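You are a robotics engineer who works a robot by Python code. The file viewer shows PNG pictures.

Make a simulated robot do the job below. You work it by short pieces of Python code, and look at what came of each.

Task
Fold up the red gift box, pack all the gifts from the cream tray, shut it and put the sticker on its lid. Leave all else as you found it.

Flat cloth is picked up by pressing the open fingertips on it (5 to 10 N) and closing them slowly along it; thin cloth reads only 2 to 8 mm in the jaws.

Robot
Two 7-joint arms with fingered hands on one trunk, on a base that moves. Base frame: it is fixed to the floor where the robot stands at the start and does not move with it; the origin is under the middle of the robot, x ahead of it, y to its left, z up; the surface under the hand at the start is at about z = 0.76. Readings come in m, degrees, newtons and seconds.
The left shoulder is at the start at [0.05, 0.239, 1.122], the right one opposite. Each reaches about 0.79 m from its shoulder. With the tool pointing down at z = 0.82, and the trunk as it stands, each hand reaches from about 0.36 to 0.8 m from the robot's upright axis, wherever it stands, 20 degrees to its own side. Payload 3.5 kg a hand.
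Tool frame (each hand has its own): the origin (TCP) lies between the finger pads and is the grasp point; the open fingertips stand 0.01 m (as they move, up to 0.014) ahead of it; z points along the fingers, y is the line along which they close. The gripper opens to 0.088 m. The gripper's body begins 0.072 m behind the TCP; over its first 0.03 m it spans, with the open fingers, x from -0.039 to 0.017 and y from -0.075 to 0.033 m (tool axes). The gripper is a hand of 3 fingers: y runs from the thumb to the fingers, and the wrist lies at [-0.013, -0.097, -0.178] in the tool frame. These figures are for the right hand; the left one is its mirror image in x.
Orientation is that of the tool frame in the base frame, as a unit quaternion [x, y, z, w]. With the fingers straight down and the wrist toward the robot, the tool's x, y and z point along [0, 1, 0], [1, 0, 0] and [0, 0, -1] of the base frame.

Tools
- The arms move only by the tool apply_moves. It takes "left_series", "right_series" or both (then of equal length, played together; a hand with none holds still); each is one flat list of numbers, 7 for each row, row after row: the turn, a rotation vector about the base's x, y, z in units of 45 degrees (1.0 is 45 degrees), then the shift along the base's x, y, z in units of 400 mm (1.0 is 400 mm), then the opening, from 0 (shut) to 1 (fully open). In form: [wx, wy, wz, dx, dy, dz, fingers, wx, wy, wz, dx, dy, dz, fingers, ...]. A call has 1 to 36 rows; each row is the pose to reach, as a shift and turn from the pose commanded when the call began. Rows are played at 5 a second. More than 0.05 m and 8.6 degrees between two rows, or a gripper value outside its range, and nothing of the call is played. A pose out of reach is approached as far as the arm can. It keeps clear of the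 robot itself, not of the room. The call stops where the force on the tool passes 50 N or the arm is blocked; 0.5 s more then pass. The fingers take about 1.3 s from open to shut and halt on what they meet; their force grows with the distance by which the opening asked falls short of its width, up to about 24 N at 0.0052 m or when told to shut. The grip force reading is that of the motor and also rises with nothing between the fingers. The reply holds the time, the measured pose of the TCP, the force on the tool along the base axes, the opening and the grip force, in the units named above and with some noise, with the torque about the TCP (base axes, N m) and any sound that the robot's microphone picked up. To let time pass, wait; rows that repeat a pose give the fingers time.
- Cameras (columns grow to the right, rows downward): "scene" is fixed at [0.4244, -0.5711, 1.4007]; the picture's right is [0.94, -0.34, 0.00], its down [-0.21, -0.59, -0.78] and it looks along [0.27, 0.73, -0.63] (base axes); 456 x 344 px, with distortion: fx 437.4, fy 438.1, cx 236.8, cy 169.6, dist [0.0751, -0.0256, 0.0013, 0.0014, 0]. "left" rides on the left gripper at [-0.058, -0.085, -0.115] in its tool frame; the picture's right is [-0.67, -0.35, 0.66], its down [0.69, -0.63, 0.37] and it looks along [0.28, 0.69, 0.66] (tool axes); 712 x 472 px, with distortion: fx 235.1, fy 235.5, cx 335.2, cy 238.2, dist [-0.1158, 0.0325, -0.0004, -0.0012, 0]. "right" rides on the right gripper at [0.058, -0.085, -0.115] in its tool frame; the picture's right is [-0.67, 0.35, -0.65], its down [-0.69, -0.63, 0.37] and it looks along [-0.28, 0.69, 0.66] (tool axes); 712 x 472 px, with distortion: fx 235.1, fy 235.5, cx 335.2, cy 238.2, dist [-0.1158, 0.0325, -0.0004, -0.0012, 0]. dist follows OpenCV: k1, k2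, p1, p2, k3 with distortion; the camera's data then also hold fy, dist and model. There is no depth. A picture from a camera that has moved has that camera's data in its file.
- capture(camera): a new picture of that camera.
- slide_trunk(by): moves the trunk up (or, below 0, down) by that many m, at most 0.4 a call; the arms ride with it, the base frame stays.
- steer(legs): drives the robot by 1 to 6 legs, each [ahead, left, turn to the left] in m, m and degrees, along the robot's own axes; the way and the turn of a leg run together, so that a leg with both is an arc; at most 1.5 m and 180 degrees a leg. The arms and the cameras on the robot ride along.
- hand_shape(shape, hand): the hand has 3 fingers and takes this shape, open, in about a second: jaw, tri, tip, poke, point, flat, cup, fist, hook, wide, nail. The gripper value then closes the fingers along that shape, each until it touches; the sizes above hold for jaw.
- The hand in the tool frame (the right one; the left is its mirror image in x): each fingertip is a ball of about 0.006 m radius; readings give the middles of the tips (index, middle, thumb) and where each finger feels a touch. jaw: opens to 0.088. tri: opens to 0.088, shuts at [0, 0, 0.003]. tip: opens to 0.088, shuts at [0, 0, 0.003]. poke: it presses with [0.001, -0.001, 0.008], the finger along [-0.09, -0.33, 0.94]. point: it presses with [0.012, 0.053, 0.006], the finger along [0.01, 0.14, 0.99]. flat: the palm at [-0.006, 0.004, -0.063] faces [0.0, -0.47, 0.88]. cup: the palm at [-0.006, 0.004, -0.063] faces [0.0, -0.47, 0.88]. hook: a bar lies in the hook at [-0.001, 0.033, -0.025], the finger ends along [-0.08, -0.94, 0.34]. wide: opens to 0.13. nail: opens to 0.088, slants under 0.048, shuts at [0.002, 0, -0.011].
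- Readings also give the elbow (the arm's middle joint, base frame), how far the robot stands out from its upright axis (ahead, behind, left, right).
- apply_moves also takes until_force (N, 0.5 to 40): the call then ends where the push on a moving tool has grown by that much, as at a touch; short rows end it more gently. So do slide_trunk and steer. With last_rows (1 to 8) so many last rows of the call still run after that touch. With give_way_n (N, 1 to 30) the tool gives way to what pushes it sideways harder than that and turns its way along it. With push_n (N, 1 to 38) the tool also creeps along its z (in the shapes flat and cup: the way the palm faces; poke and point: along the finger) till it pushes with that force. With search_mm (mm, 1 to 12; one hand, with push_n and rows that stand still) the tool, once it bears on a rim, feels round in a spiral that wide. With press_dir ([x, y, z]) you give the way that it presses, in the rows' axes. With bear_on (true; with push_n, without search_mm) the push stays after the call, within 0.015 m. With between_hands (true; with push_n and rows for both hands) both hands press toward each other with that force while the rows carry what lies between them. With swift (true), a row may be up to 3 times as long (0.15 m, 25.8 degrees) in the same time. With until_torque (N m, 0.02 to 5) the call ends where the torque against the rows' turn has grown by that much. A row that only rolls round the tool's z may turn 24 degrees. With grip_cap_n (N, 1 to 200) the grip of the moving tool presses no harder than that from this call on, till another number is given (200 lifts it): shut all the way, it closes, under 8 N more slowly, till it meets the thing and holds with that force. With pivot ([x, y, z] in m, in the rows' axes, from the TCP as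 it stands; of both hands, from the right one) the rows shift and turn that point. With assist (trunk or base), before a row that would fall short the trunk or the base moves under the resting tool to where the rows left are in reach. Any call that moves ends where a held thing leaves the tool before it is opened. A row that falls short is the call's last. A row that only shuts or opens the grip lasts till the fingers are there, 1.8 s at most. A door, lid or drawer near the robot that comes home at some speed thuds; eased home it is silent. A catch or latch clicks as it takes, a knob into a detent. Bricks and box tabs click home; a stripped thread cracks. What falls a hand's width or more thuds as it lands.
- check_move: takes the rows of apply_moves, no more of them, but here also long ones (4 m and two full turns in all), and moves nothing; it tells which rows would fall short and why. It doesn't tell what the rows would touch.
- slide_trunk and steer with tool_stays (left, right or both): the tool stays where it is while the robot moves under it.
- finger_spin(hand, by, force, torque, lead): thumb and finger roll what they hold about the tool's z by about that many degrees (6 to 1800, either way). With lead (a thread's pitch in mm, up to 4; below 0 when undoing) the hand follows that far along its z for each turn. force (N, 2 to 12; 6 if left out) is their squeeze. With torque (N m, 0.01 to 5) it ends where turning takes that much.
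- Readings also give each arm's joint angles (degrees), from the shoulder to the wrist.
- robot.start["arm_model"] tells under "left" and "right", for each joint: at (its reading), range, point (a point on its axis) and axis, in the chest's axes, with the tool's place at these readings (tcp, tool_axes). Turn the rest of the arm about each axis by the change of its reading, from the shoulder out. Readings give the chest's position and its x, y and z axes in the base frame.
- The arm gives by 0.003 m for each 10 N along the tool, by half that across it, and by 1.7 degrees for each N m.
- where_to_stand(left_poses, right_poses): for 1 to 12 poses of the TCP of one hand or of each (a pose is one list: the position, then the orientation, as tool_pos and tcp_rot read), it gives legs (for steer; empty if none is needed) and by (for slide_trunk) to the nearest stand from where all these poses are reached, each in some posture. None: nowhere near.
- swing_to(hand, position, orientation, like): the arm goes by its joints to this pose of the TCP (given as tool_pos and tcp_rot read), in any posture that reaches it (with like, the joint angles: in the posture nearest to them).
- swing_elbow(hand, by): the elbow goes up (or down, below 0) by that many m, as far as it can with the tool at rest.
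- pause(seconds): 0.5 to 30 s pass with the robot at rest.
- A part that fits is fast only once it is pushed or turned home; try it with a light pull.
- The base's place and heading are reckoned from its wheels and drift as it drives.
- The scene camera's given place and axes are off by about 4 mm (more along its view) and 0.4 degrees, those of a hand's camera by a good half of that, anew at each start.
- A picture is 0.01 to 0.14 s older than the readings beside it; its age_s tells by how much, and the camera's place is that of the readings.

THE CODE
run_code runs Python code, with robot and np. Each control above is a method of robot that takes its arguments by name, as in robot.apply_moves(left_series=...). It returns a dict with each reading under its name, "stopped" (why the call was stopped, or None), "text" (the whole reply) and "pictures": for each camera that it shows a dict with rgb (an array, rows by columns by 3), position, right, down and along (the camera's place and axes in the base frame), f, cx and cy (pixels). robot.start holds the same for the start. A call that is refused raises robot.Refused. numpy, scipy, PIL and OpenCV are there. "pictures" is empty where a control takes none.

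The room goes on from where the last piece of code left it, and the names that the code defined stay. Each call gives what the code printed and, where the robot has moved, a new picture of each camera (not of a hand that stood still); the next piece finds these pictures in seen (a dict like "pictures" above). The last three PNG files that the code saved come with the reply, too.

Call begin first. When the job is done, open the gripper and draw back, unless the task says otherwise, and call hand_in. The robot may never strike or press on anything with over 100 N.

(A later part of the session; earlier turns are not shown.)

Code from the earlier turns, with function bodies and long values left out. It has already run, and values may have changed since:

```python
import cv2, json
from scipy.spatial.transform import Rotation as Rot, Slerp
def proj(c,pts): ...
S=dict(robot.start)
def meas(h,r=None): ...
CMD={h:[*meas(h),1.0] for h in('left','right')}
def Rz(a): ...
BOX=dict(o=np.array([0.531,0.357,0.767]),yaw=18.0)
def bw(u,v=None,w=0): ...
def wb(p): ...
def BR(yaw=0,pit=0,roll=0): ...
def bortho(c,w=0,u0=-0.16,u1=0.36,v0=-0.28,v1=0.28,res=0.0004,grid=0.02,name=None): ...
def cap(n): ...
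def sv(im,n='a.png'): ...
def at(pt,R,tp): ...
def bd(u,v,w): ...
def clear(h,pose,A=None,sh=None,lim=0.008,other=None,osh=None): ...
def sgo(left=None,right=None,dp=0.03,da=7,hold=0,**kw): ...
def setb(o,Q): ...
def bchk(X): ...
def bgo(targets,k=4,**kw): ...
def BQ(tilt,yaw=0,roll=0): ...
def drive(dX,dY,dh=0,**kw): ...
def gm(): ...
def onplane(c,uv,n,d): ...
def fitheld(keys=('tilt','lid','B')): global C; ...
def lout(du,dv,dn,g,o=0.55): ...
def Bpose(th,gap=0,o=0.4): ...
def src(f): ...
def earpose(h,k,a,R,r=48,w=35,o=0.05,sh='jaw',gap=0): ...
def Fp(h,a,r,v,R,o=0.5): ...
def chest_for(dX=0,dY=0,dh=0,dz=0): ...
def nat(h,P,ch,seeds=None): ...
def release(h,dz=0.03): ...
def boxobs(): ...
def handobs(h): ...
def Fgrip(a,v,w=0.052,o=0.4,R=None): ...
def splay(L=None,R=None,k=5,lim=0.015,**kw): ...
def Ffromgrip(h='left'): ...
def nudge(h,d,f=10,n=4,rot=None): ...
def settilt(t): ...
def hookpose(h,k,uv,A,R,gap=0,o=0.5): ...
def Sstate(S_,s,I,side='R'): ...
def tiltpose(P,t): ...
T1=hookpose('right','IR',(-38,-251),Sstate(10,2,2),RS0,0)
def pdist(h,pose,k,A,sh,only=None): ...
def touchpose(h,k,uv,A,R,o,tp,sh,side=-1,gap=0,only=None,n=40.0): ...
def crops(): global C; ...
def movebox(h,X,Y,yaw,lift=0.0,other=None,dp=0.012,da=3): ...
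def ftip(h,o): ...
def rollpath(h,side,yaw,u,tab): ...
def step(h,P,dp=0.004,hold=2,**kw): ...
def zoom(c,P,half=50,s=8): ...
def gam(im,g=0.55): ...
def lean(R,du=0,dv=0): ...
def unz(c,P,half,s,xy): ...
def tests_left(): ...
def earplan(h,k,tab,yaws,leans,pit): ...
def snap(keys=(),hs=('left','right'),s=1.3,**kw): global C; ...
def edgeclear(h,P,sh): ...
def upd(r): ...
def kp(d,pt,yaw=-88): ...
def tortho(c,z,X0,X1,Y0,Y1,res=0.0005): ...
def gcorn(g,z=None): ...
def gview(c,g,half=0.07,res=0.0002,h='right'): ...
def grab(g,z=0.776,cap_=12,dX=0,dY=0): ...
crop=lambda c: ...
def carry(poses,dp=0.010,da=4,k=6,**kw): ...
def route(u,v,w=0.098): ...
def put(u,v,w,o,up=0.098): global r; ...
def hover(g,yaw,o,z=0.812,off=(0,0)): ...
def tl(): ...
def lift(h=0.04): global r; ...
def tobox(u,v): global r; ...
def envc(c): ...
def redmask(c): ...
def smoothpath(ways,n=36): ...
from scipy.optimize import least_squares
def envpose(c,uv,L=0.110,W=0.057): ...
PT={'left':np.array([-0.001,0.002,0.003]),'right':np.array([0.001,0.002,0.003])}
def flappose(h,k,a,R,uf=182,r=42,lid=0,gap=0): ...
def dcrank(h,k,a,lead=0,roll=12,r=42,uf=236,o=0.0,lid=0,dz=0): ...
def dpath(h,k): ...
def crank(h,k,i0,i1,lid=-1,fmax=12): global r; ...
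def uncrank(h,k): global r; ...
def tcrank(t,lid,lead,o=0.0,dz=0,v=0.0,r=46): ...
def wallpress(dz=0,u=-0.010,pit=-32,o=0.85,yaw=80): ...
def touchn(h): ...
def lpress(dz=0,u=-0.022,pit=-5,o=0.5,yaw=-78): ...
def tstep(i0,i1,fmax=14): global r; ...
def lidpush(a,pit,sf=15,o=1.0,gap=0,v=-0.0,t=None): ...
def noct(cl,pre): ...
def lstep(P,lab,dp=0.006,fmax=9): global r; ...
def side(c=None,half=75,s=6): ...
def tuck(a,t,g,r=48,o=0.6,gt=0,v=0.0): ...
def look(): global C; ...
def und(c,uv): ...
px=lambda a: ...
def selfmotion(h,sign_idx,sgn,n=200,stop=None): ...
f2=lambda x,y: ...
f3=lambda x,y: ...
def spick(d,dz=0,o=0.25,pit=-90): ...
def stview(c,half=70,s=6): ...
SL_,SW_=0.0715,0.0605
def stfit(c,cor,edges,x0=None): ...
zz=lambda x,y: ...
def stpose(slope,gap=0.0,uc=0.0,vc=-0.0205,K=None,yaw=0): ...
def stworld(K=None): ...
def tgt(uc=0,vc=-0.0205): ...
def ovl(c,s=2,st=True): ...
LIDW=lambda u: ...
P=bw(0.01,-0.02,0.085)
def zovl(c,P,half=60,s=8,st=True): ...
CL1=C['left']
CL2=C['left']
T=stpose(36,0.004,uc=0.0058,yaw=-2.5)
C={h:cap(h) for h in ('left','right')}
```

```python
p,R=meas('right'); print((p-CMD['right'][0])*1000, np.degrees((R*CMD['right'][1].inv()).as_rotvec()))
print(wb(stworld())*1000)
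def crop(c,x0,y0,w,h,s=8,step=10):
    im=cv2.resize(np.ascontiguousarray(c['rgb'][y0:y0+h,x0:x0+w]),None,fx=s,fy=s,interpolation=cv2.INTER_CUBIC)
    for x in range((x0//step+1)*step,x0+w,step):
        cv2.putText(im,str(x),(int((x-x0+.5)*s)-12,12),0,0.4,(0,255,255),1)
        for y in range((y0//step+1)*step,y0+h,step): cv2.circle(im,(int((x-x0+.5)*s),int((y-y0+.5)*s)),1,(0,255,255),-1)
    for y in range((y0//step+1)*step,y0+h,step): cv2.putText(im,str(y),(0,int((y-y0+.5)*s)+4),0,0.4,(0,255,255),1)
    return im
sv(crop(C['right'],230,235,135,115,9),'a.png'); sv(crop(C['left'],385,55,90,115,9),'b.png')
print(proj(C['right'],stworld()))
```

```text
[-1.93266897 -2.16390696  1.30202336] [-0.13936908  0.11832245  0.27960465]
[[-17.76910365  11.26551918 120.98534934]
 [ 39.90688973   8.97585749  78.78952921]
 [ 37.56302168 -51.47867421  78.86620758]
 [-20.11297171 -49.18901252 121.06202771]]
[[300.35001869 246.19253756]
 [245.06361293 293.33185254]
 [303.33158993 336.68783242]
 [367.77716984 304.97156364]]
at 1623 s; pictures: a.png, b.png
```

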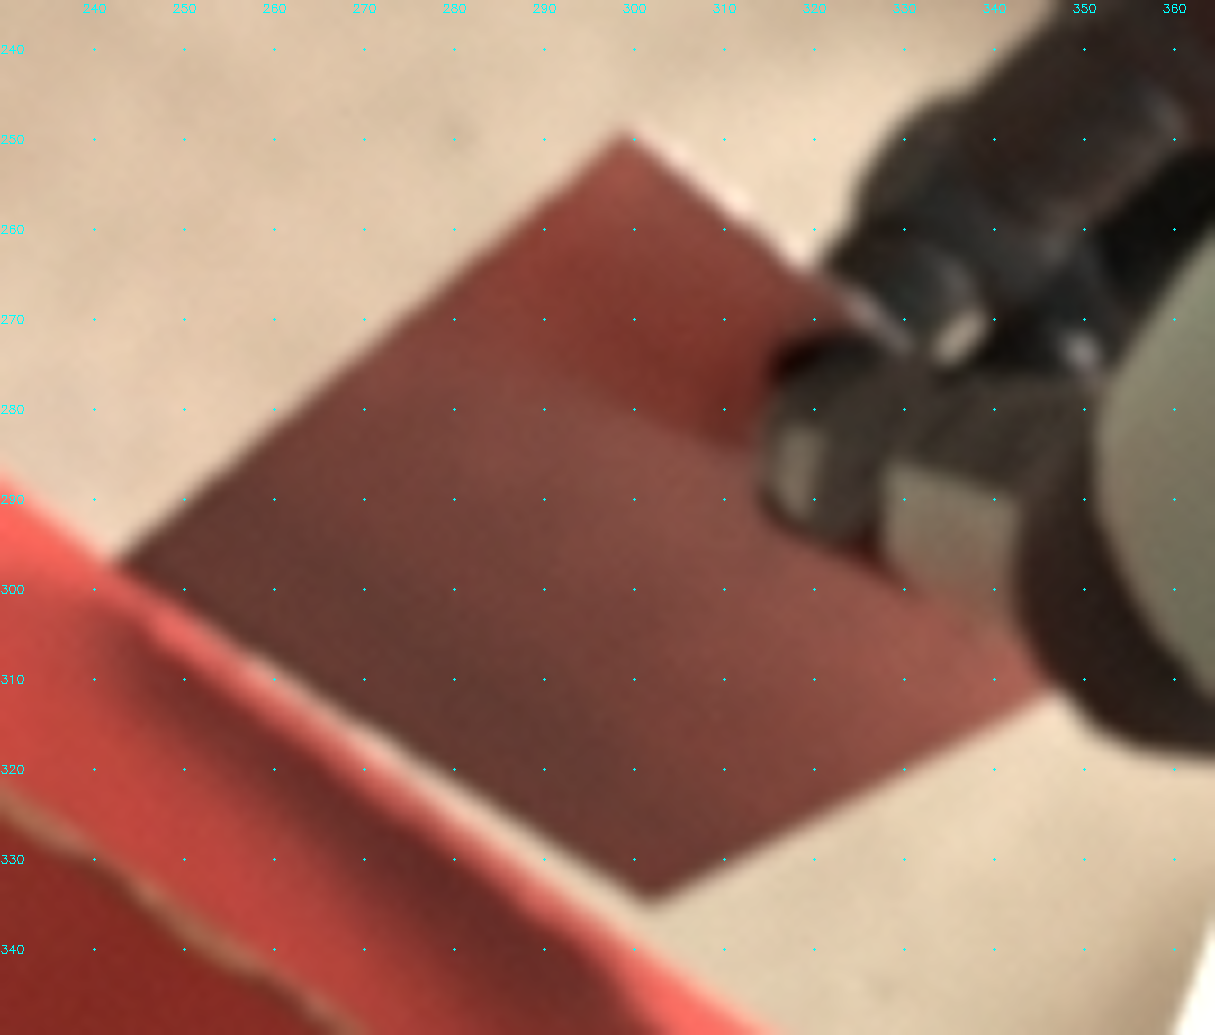

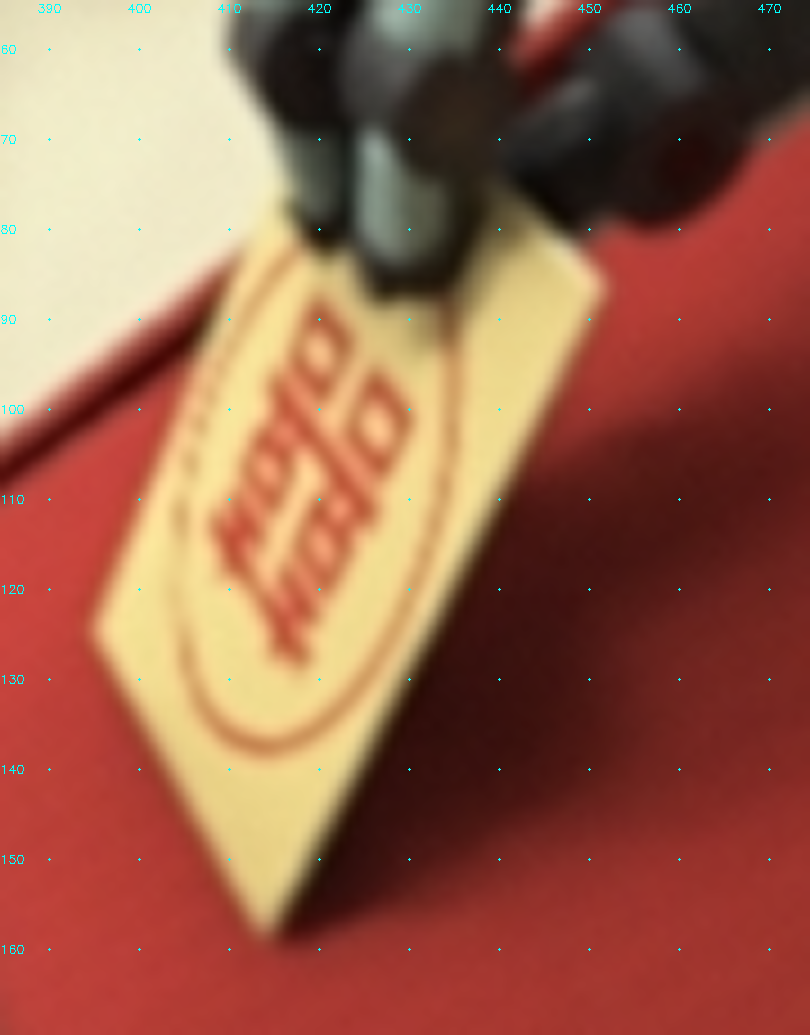

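```python
K2=stfit(C['right'],{0:(299,248.3),1:(242,297.5),2:(302,335.6)},[((2,3),(344,313)),((0,3),(329,272.5))])
p,R=meas('right'); print(wb(p+R.apply(K2))*1000)
def stfit2(obs,W0,off=0.002):
    "obs: list of (cam,{corner:uv},edges); left camera gets a small offset"
    loc=np.array([[SW_/2,0,0],[SW_/2,0,SL_],[-SW_/2,0,SL_],[-SW_/2,0,0]])
    p,R=meas('right')
    def Pt(x): return Rot.from_rotvec(x[3:6]).apply(loc)+x[:3]
    def res(x):
        e=[]
        for k,(c,cor,edges) in enumerate(obs):
            W=p+R.apply(Pt(x))+(x[6:9] if k else 0); U=und(c,proj(c,W))*235
            for i,uv in cor.items(): e+=list(U[i]-und(c,[uv])[0]*235)
            for (i,j),uv in edges:
                a=und(c,[uv])[0]*235; d=U[j]-U[i]; d/=np.linalg.norm(d); e.append(d[0]*(a-U[i])[1]-d[1]*(a-U[i])[0])
        e+=list(x[6:9]/off*0.3)
        return np.array(e)
    s=least_squares(res,np.r_[0,0.003,-0.011,0.2,0,0,0,0,0]); print(s.fun.round(1),(s.x[6:]*1000).round(1))
    K=Pt(s.x); print((K*1000).round(1)); print((wb(p+R.apply(K)+s.x[6:9])*1000).round(1)); return K,s.x[6:9]
K3,offL=stfit2([(C['right'],{0:(299,248.3),1:(242,297.5),2:(302,335.6)},[((2,3),(344,313)),((0,3),(329,272.5))]),(C['left'],{0:(452,86),1:(414,160),2:(394,124.5)},[((2,3),(410,84))])],None)
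```

```text
res [-0.2  0.2 -0.7 -0.2  0.4 -0.2 -0.7  0.3 -0.8] rot [14.3 -2.6 -5.5]
[[ 28.9   3.   -5.4]
 [ 24.9 -14.5  63.8]
 [-35.3  -8.5  61.9]
 [-31.3   9.   -7.3]]
[[-18.82150984  11.35779255 119.03135887]
 [ 37.48622795   9.61931919  75.00106958]
 [ 38.89363424 -50.71954102  79.18331249]
 [-17.41410355 -48.98106766 123.21360178]]
[ 0.3  0.4 -0.5  0.4 -0.  -0.2  0.3  0.5  0.1 -0.  -0.9 -0.2  0.3  0.1
 -0.4 -0.5  0.1  0. ] [-3.2  0.5  0.3]
[[ 28.    4.7  -3.4]
 [ 24.2 -14.2  65.4]
 [-36.   -7.9  63.8]
 [-32.1  11.   -5.1]]
[[-19.   12.5 120.1]
 [ 36.5  11.   74.9]
 [ 38.3 -49.3  79.2]
 [-17.1 -47.8 124.4]]
at 1623 s; pictures: none, as the robot has not moved
```

```python
STK=K3
T=stpose(36,0.002,uc=0.0053,vc=-0.0215,yaw=-0.7); print(clear('right',T,lim=0.015))
r=sgo(right=T,dp=0.002,da=2,quiet=True)
T=stpose(36,-0.001,uc=0.0053,vc=-0.0215,yaw=-0.7); print(clear('right',T,lim=0.015))
r=sgo(right=T,dp=0.0015,hold=2)
C={h:cap(h) for h in ('left','right')}
print(wb(stworld()+offL)*1000)
sv(np.hstack([zovl(C['left'],P,60,8),zovl(C['right'],P,60,8)]),'a.png')
sv(bortho(C['left'],0.0735,-0.1,0.1,-0.15,0.15,0.00025,0.01),'b.png')
```

```text
{'F:thumb': 8, 'lid:thumb': 11, 'T:thumb': 11}
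{'F:thumb': 5, 'lid:thumb': 8, 'T:thumb': 8}
t=1625.3 stop=None
 r p=[0.465, 0.2148, 0.8708] F=[-0.1, -0.5, 0.5] M=[0.03, 0.04, 0.03] op=0.0048 gf=23.9 elb=[0.3585, -0.1477, 0.9515]
  right_touch: [[0.0055, 0.0022, 0.0007], [-0.0097, 0.003, 0.0013], [0.0005, 0.0019, 0.0007]] | right joints allow a turn about the tool's z of: [60.0, -150.0] | stops so far: 2
{'right': (0.04, 0.497)}
[[-19.71988229  10.70408889 116.08363877]
 [ 37.8628739    9.79406105  73.7085513 ]
 [ 37.08713944 -50.70046928  73.95357211]
 [-20.49561676 -49.79044144 116.32865958]]
at 1625 s; pictures: scene, right, a.png, b.png
```

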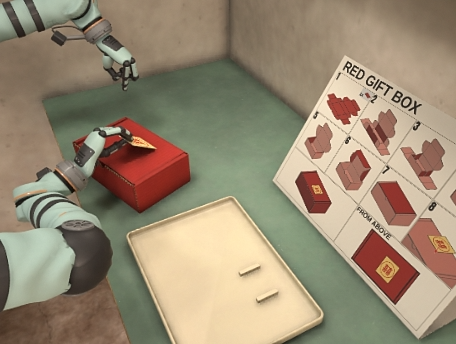

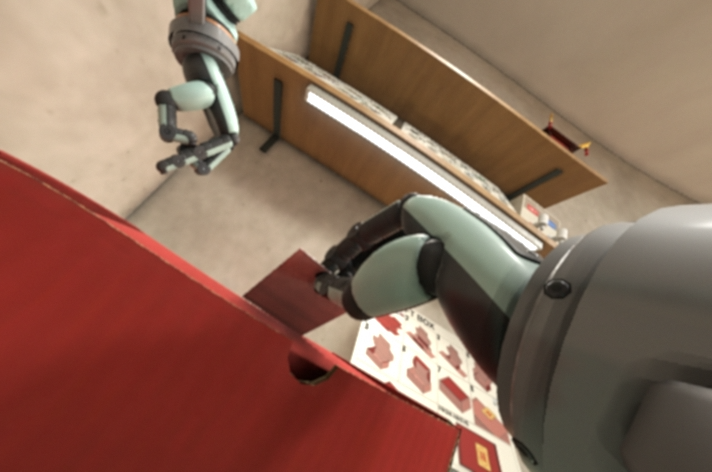

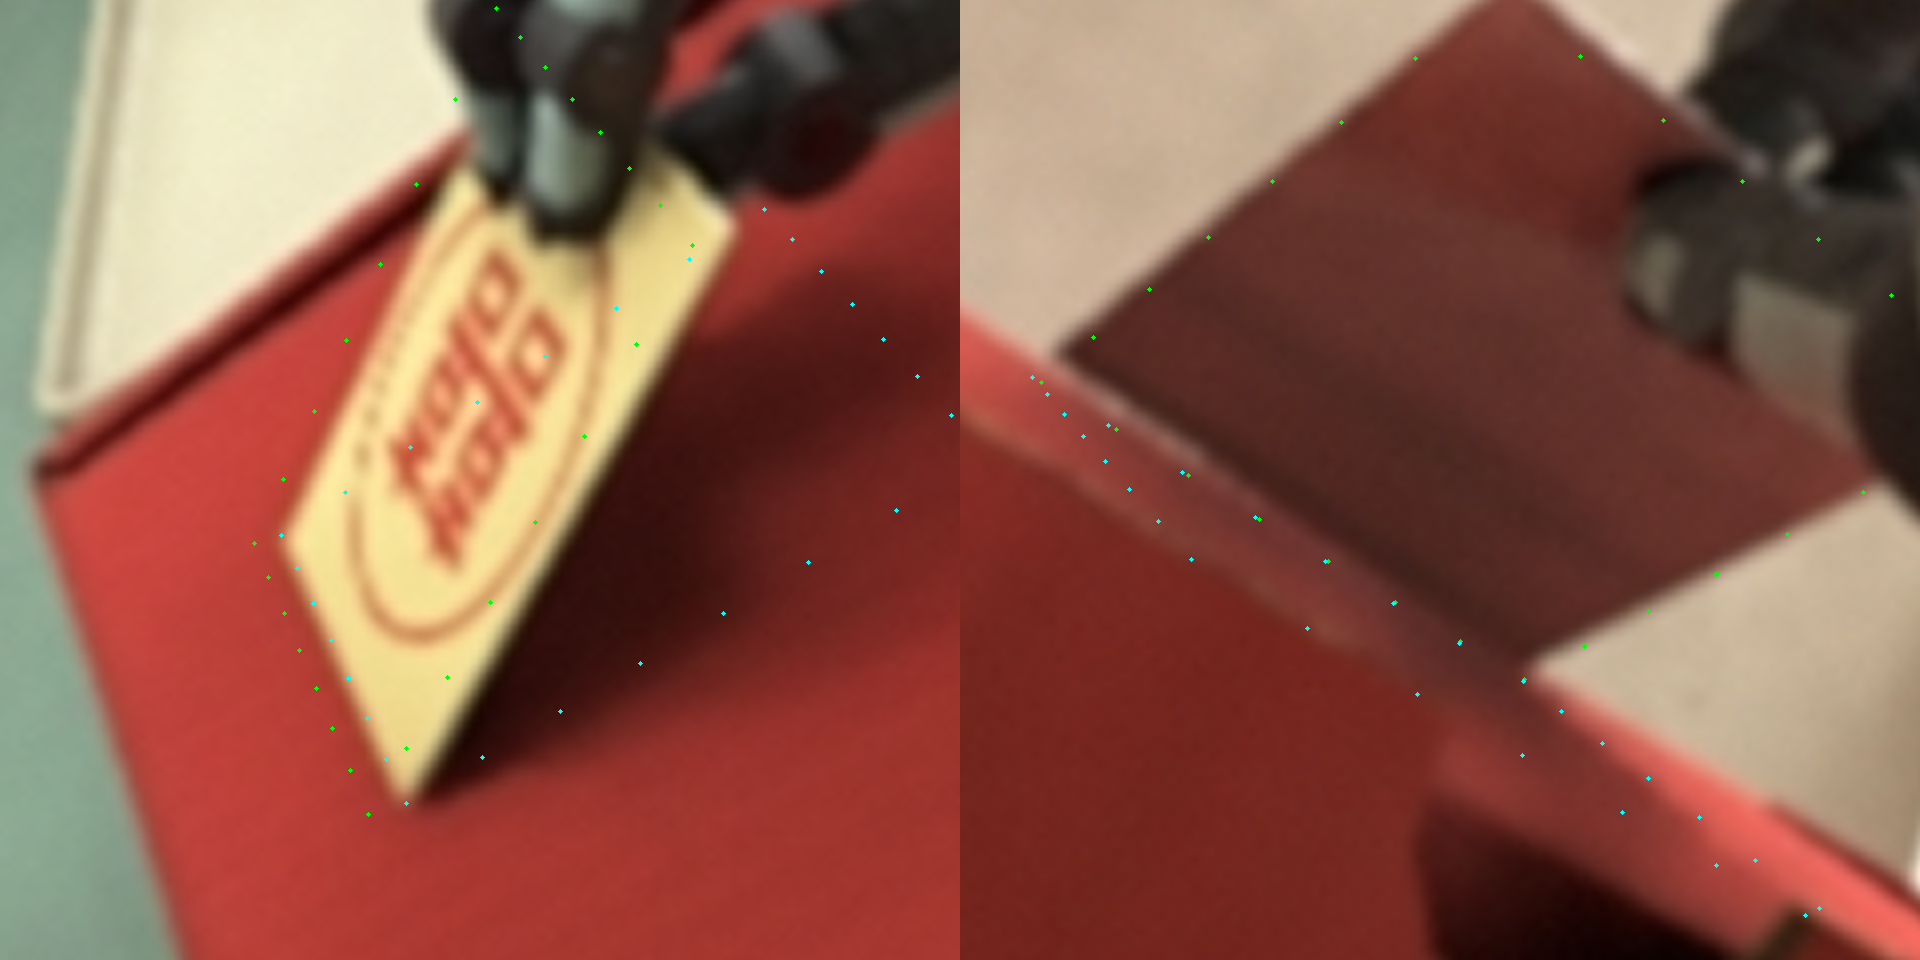

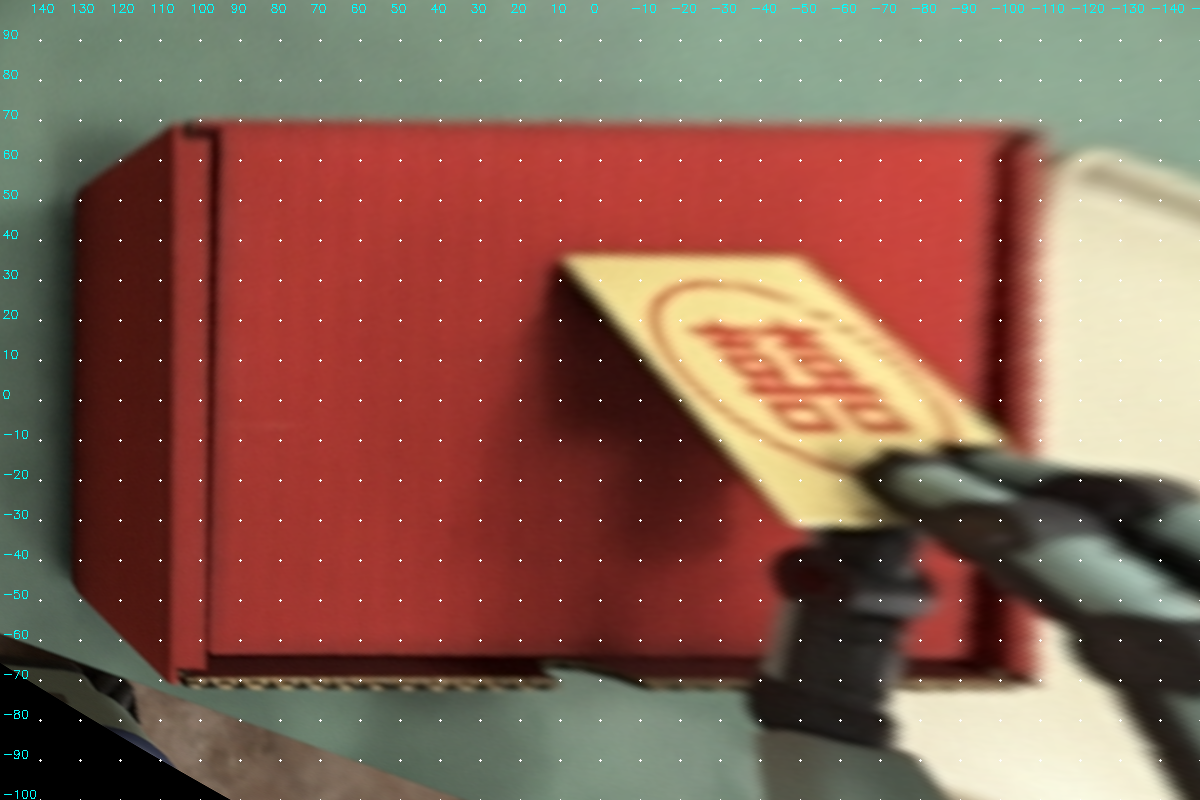

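```python
print([k for k in S if 'right' in k])
print(S.get('right_fingertips'))
p,R=meas('right'); print('tool axes in box frame\n',(Rz(-BOX['yaw'])*R).as_matrix().round(3))
```

```text
['right_tool_pos', 'right_tcp_rot', 'right_wrist_force', 'right_moment', 'right_opening', 'right_finger_force', 'right_shape', 'right_fingertips', 'right_joint angles', 'right_elbow', "right joints allow a turn about the tool's z of", 'right hand out of reach, approached as far as the arm can', 'right_mean force', 'stopped in row 15 (right hand)', 'right_touch', 'stopped in row 4 (right hand)', 'stopped in row 6 (right hand)', 'stopped in row 13 (right hand)', 'stopped in row 11 (right hand)', 'stopped in row 9 (right hand)', 'stopped in row 10 (right hand)', 'right_still pressing with', 'stopped in row 3 (right hand)', 'stopped in row 1 (right hand)', 'stopped in row 5 (right hand)', 'stopped in row 8 (right hand)']
[[0.0043, 0.0052, 0.0009], [-0.0089, 0.007, 0.0034], [0.0012, -0.0011, 0.0004]]
tool axes in box frame
 [[ 0.025  0.354  0.935]
 [ 0.994 -0.106  0.013]
 [ 0.103  0.929 -0.355]]
at 1625 s; pictures: none, as the robot has not moved
```

```python
p0,R0,_=CMD['right']; pin=np.array([0,0.0025,0.001]); W0=p0+R0.apply(pin); print('pinch',wb(W0)*1000)
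def pitchR(R,deg): return Rot.from_rotvec(np.radians(deg)*bd([0,1,0]))*R
print(bd([0,1,0]))
R1=pitchR(R0,9); print((Rz(-BOX['yaw'])*R1).as_matrix().round(3))
T1=(W0-R1.apply(pin),R1,0.0); print(clear('right',T1,lim=0.015))
T2=(T1[0]+R1.apply([0,0.002,0]),R1,0.1); print(clear('right',T2,lim=0.015))
r=sgo(right=T1,dp=0.003,da=1.5,hold=1)
C={h:cap(h) for h in ('left','right')}
b1=bortho(C['left'],0.0735,-0.08,0.08,-0.12,0.06,0.00025,0.01)
r=sgo(right=T2,dp=0.0004,hold=2); print(S['right_fingertips'])
C={h:cap(h) for h in ('left','right')}
sv(np.hstack([zovl(C['left'],P,60,8,False),zovl(C['right'],P,60,8,False)]),'a.png')
sv(np.hstack([b1,bortho(C['left'],0.0735,-0.08,0.08,-0.12,0.06,0.00025,0.01)]),'b.png')
```

```text
pinch [-13.69242057 -18.09259977 108.08585906]
Traceback (most recent call last):
  File "code311", line 4, in <module>
    print(bd([0,1,0]))
          ~~^^^^^^^^^
TypeError: bd() missing 2 required positional arguments: 'v' and 'w'
at 1625 s; pictures: none, as the robot has not moved
```

```python
def pitchR(R,deg): return Rot.from_rotvec(np.radians(deg)*np.array(bd(0,1,0)))*R
print(bd(0,1,0))
R1=pitchR(R0,9); M=(Rz(-BOX['yaw'])*R1).as_matrix(); print(M.round(3)); assert M[2,2]<-0.45
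T1=(W0-R1.apply(pin),R1,0.0); print(clear('right',T1,lim=0.015))
T2=(T1[0]+R1.apply([0,0.002,0]),R1,0.1); print(clear('right',T2,lim=0.015))
r=sgo(right=T1,dp=0.003,da=1.5,hold=1)
C={h:cap(h) for h in ('left','right')}
b1=bortho(C['left'],0.0735,-0.08,0.08,-0.12,0.06,0.00025,0.01)
r=sgo(right=T2,dp=0.0004,hold=2); print(S['right_fingertips'])
C={h:cap(h) for h in ('left','right')}
sv(np.hstack([zovl(C['left'],P,60,8,False),zovl(C['right'],P,60,8,False)]),'a.png')
sv(np.hstack([b1,bortho(C['left'],0.0735,-0.08,0.08,-0.12,0.06,0.00025,0.01)]),'b.png')
```

```text
[-0.4790896  0.877766   0.       ]
[[ 0.04   0.49   0.871]
 [ 0.994 -0.109  0.015]
 [ 0.102  0.865 -0.491]]
{'F:thumb': 15}
{}
t=1627.2 stop=None
 r p=[0.4644, 0.2138, 0.8719] F=[-1.5, -0.1, 0.9] M=[0.01, -0.05, 0.0] op=0.0048 gf=24.5 elb=[0.3672, -0.1536, 0.9641]
  right_touch: [[0.0037, 0.0023, 0.001], [-0.01, 0.0035, 0.0026], [0.001, 0.0016, 0.0003]] | right joints allow a turn about the tool's z of: [70.0, -180.0] | stops so far: 2
{'right': (0.062, 0.498)}
t=1629.5 stop=None
 r p=[0.466, 0.2135, 0.8729] F=[0.4, 0.4, -0.7] M=[-0.04, -0.01, -0.01] op=0.0104 gf=0.1 elb=[0.3677, -0.1533, 0.9601]
  right joints allow a turn about the tool's z of: [70.0, -180.0] | stops so far: 2
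{'right': (0.063, 0.498)}
[[0.0062, 0.009, 0.0032], [-0.0091, 0.0096, 0.0028], [0.0002, -0.0091, 0.0022]]
at 1630 s; pictures: scene, right, a.png, b.png
```

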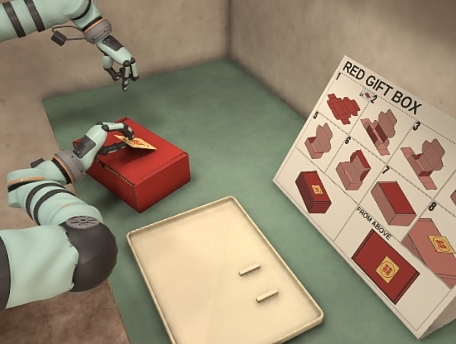

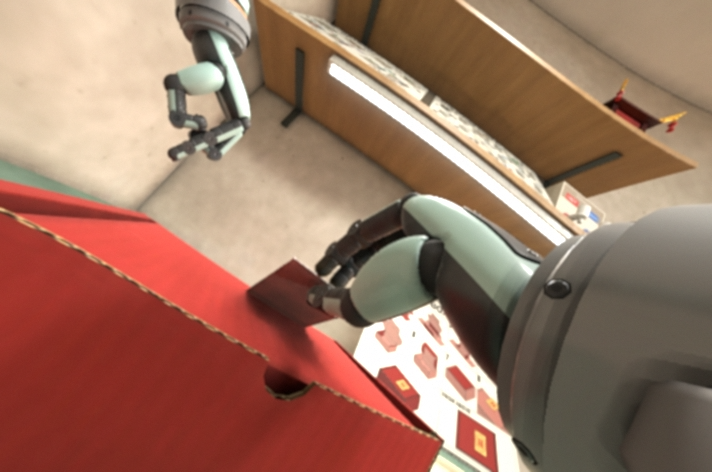

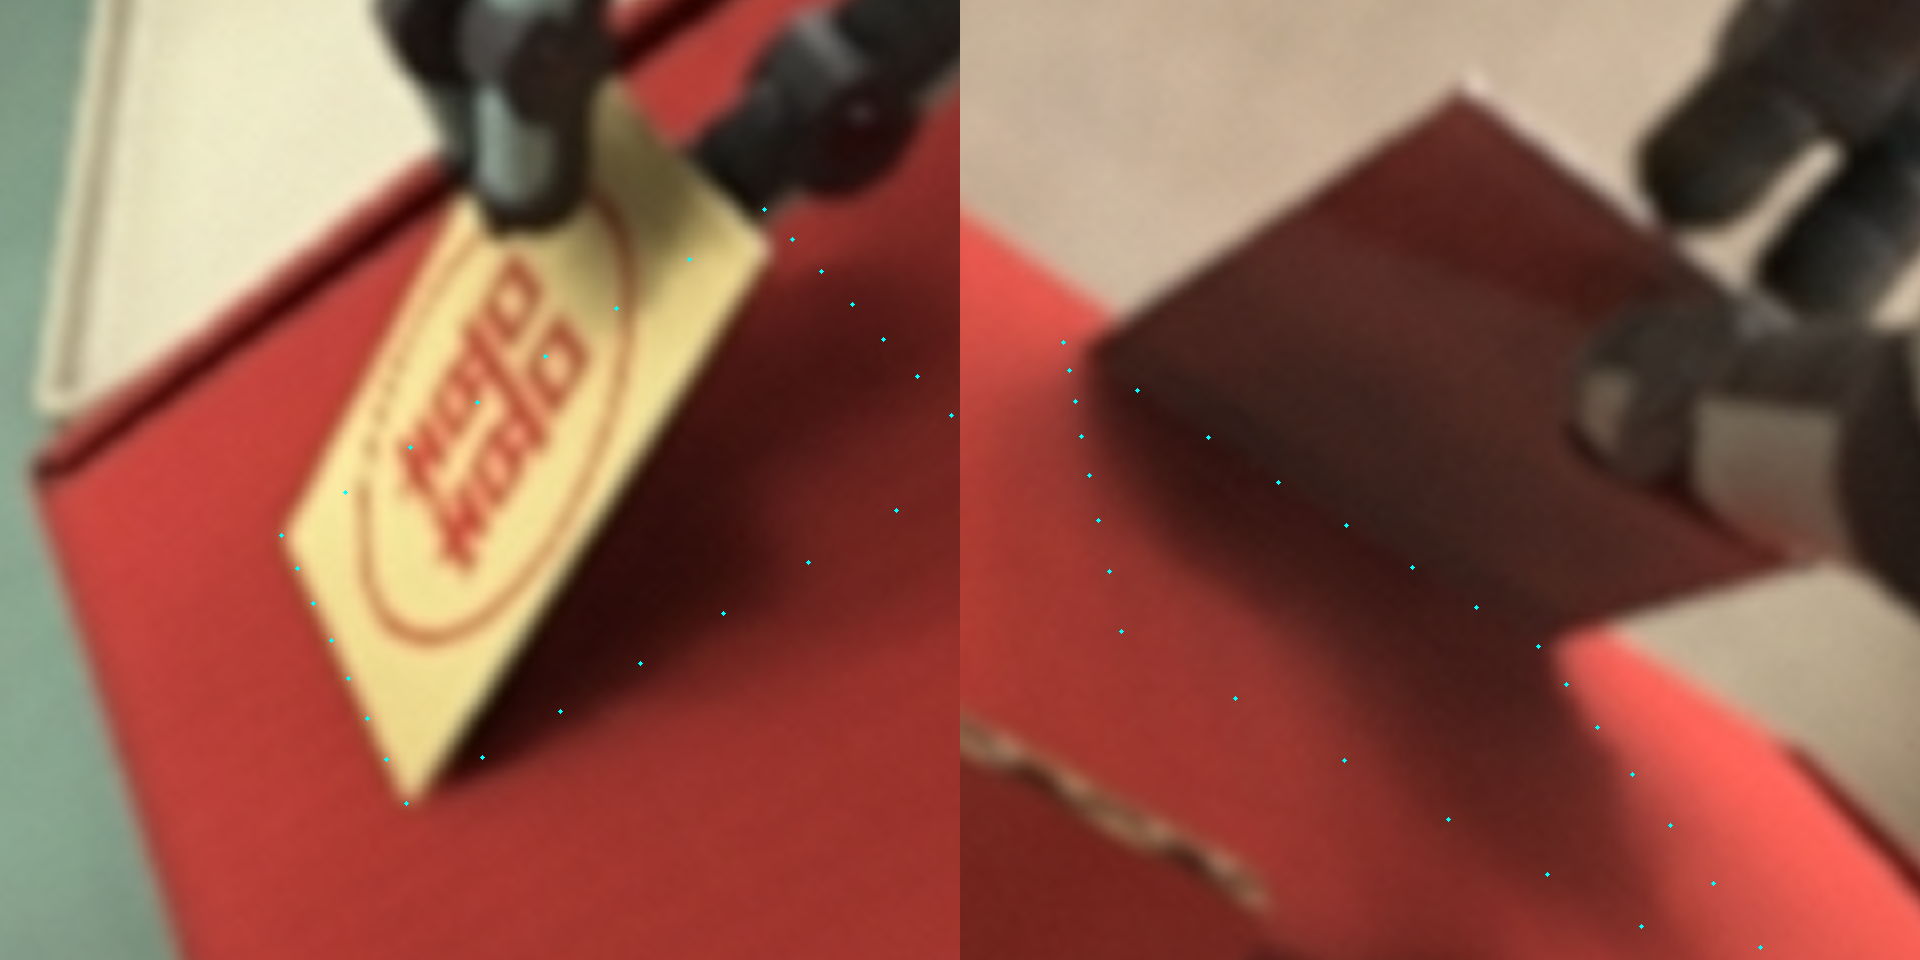

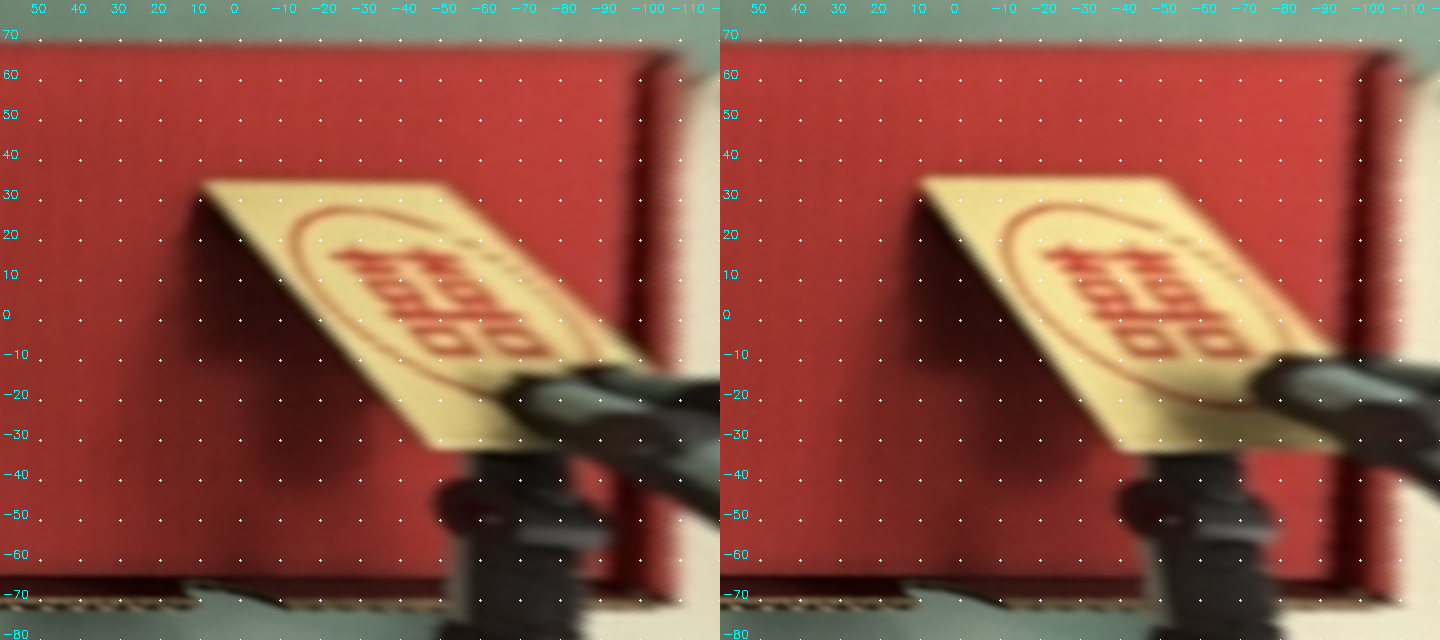

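```python
TH_=np.array([0.0002,-0.0095,0.0025])
p,R=meas('right'); err=p-CMD['right'][0]; print('err',err*1000)
tb=wb(CMD['right'][0]+CMD['right'][1].apply(TH_)); ta=wb(p+R.apply(TH_)+offL); print(tb*1000,ta*1000)
Fe=np.array([0.0357,0.0735])+(tb-ta)[[0,2]]
d=Fe-tb[[0,2]]; L=np.linalg.norm(d); s0=np.degrees(np.arctan2(-d[1],d[0])+np.arcsin(0.0062/L)); d0=np.sqrt(L*L-0.0062**2); print('slope',s0,'d',d0)
Rs0=CMD['right'][1]; ph0=29.4
def arc(s,ph,k):
    rel=(ph-ph0)+(s0-s); dd=d0+0.006*np.radians(rel)*0.7; a=np.radians(s)
    u=Fe[0]-dd*np.cos(a)-0.0062*np.sin(a); w=Fe[1]+dd*np.sin(a)-0.0062*np.cos(a)
    Ra=pitchR(Rs0,ph-ph0); Rb=BR(0,-90+ph); Rr=Ra*Rot.from_rotvec(k*(Ra.inv()*Rb).as_rotvec())
    return (bw(u,tb[1],w)-Rr.apply(TH_),Rr,0.1)
X=[arc(s0+(13.5-s0)*k,ph0+(46-ph0)*k,k) for k in np.linspace(0,1,21)[1:]]
for x in X[1::3]: print((wb(x[0]+x[1].apply(TH_))*1000).round(1),clear('right',x,lim=0.012))
print(np.linalg.norm(X[0][0]-CMD['right'][0]))
```

```text
err [-0.02765105 -2.49708885  1.25559349]
[-17.27431493 -16.77968617  98.71909384] [-21.16171043 -16.9617202  100.298827  ]
slope 30.89477818351184 d 0.06255390668721027
[-18.3 -16.8  97.1] {}
[-19.7 -16.8  94.6] {}
[-21.  -16.8  92. ] {}
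[-22.2 -16.8  89.4] {'lid:thumb': 10}
[-23.3 -16.8  86.7] {'lid:thumb': 7}
[-24.3 -16.8  83.9] {'F:thumb': 12, 'lid:thumb': 5}
[-25.1 -16.8  81.1] {'F:thumb': 11, 'lid:thumb': 2, 'T:thumb': 11}
0.0009139019300133295
at 1630 s; pictures: none, as the robot has not moved
```

```python
r=splay(R=X[:10]+[X[9]]*2,k=12)
C={h:cap(h) for h in ('left','right')}
b1=bortho(C['left'],0.0735,-0.08,0.08,-0.12,0.06,0.00025,0.01)
r=splay(R=X[10:]+[X[-1]]*2,k=12)
C={h:cap(h) for h in ('left','right')}
P=bw(0,-0.02,0.08)
sv(np.hstack([zovl(C['left'],P,60,8,False),zovl(C['right'],P,60,8,False)]),'a.png')
sv(np.hstack([b1,bortho(C['left'],0.0735,-0.08,0.08,-0.12,0.06,0.00025,0.01)]),'b.png')
```

```text
t=1632.1 stop=None
 r p=[0.4616, 0.2128, 0.8638] F=[0.4, 0.5, 0.0] M=[0.03, 0.01, 0.0] op=0.0104 gf=0.1 elb=[0.3748, -0.1584, 0.9769]
  right joints allow a turn about the tool's z of: [70.0, -190.0] | stops so far: 2
{'right': (0.078, 0.5)}
t=1634.6 stop=None
 r p=[0.4606, 0.2115, 0.8549] F=[-0.1, 0.0, -0.1] M=[-0.01, 0.02, 0.03] op=0.0104 gf=0.0 elb=[0.3831, -0.1589, 0.9925]
  right joints allow a turn about the tool's z of: [80.0, -180.0] | stops so far: 2
{'right': (0.094, 0.5)}
at 1635 s; pictures: scene, right, a.png, b.png
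```

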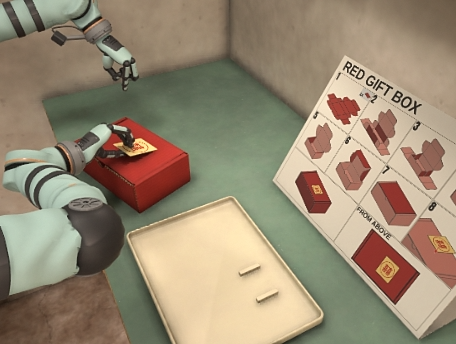

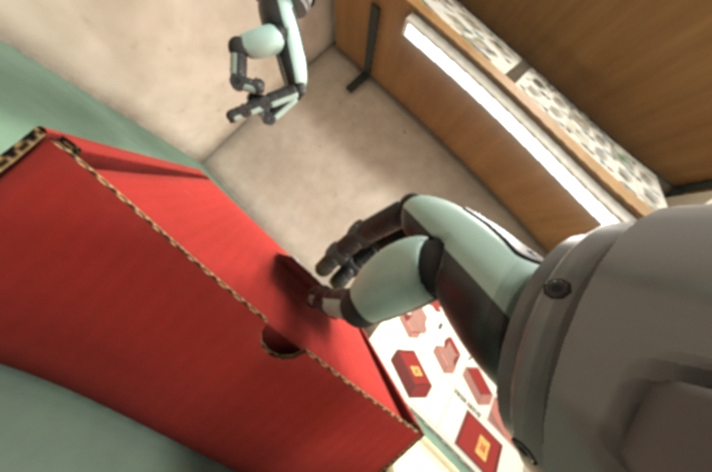

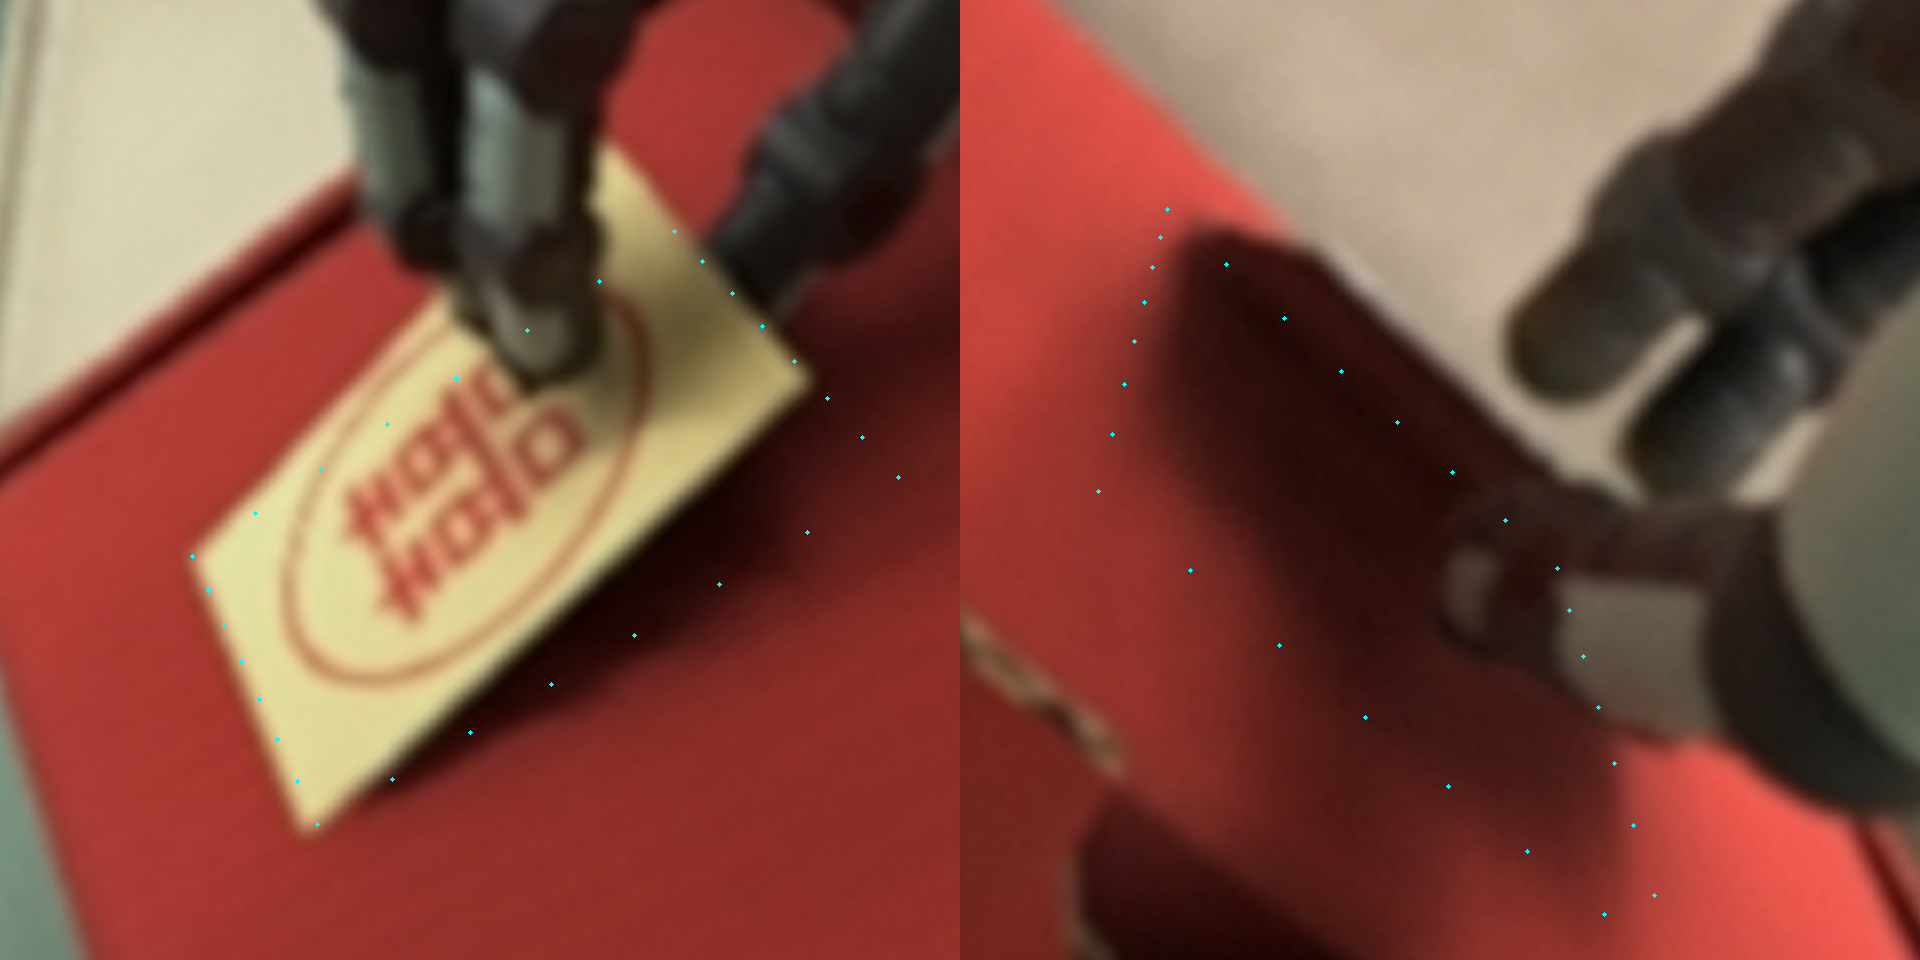

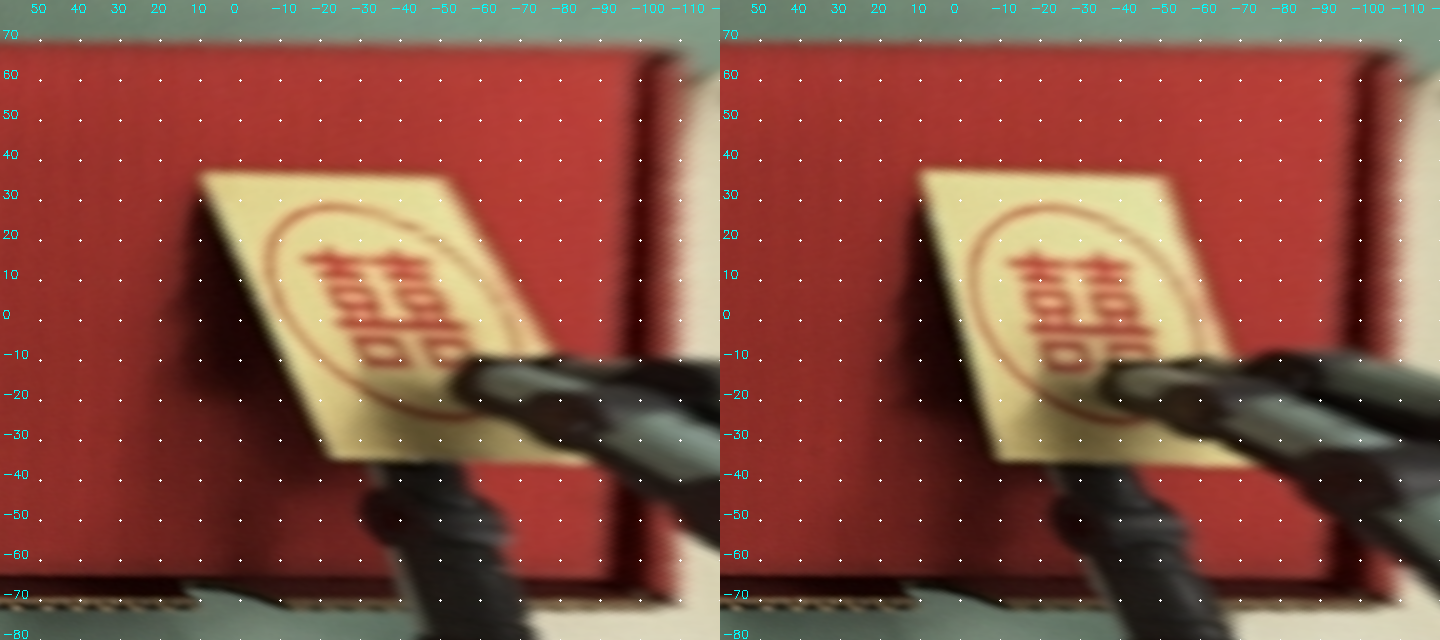

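```python
b0=bortho(C['left'],0.0735,-0.08,0.08,-0.12,0.06,0.00025,0.01)
p,R,o=CMD['right']
r=sgo(right=(p+np.array(bd(-0.0025,0,0.0)),R,o),dp=0.0008,hold=2)
C={h:cap(h) for h in ('left','right')}
sv(np.hstack([b0,bortho(C['left'],0.0735,-0.08,0.08,-0.12,0.06,0.00025,0.01)]),'b.png')
print(PT)
for yaw,pit,roll in[(-70,0,0),(-70,-15,0),(-70,-15,15),(-70,-15,-15),(-70,0,15),(-70,0,-15),(-60,-20,-15),(-60,-20,15)]:
    Rl=BR(yaw,pit,roll); T=(at(bw(0.030,-0.0205,0.076),Rl,PT['left']),Rl,1.0)
    print(yaw,pit,roll,(Rz(-BOX['yaw'])*Rl).apply([0,0,1]).round(2),clear('left',T,sh='poke',other=tuple(CMD['right']),lim=0.012))
```

```text
t=1636.0 stop=None
 r p=[0.4587, 0.2098, 0.8535] F=[0.5, 1.1, 0.8] M=[-0.01, -0.06, 0.0] op=0.0104 gf=0.1 elb=[0.3776, -0.1567, 0.99]
  right joints allow a turn about the tool's z of: [80.0, -180.0] | stops so far: 2
{'right': (0.093, 0.502)}
{'left': array([-0.001,  0.002,  0.003]), 'right': array([0.001, 0.002, 0.003])}
-70 0 0 [ 0.  0. -1.] {'lid:index': -3, 'other:thumb-index': 16}
-70 -15 0 [ 0.09 -0.24 -0.97] {'lid:index': -3, 'other:thumb-index': 16}
-70 -15 15 [ 0.33 -0.15 -0.93] {'lid:index': -3, 'other:palm-index': 7}
-70 -15 -15 [-0.16 -0.32 -0.93] {'lid:index': -3, 'other:thumb-index': 24}
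-70 0 15 [ 0.24  0.09 -0.97] {'lid:index': -3, 'other:thumb-index': 5}
-70 0 -15 [-0.24 -0.09 -0.97] {'lid:index': -3, 'other:thumb-index': 24}
-60 -20 -15 [-0.06 -0.42 -0.91] {'lid:index': -3, 'other:thumb-index': 20}
-60 -20 15 [ 0.39 -0.16 -0.91] {'lid:index': -3, 'other:palm-index': 1}
at 1636 s; pictures: scene, b.png
```

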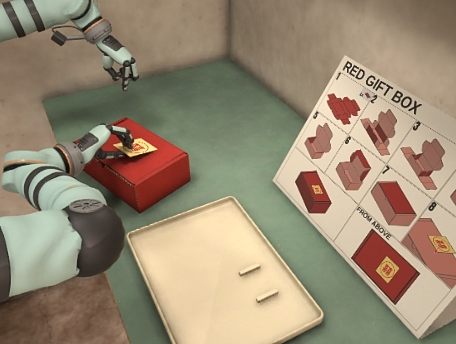

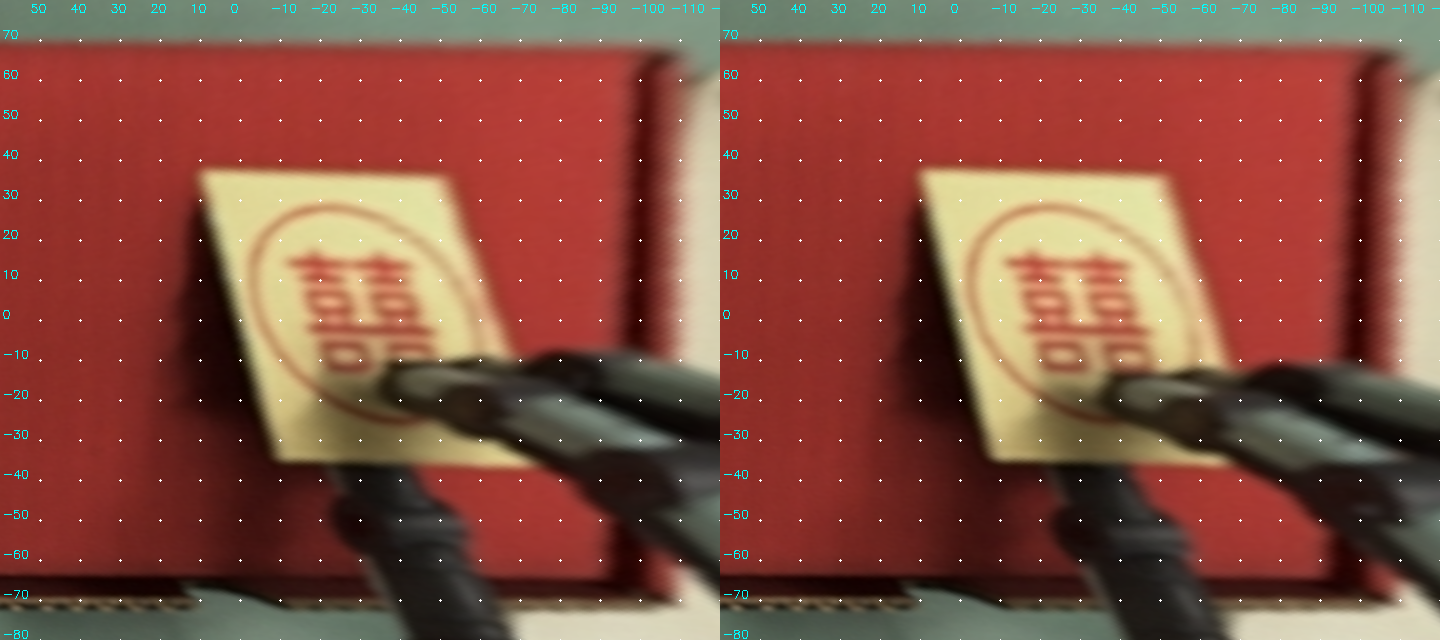

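```python
ims=[]
for k in range(3):
    p,R,o=CMD['right']; T=(p+np.array(bd(-0.0045,0,0.0003)),R,o); print(clear('right',T,lim=0.008))
    r=sgo(right=T,dp=0.0008,hold=1,quiet=True); print(S['right_wrist_force'])
    c=cap('left'); ims.append(bortho(c,0.0725,-0.08,0.08,-0.10,0.04,0.00025,0.01))
C={h:cap(h) for h in ('left','right')}
sv(np.hstack(ims),'b.png')
```

```text
{'lid:thumb': 2}
[0.6, 0.4, 0.0]
{'lid:thumb': 3}
[0.8, -0.5, -0.4]
{'F:thumb': 8, 'lid:thumb': 3}
[-0.2, 0.6, -0.7]
at 1641 s; pictures: scene, right, b.png
```

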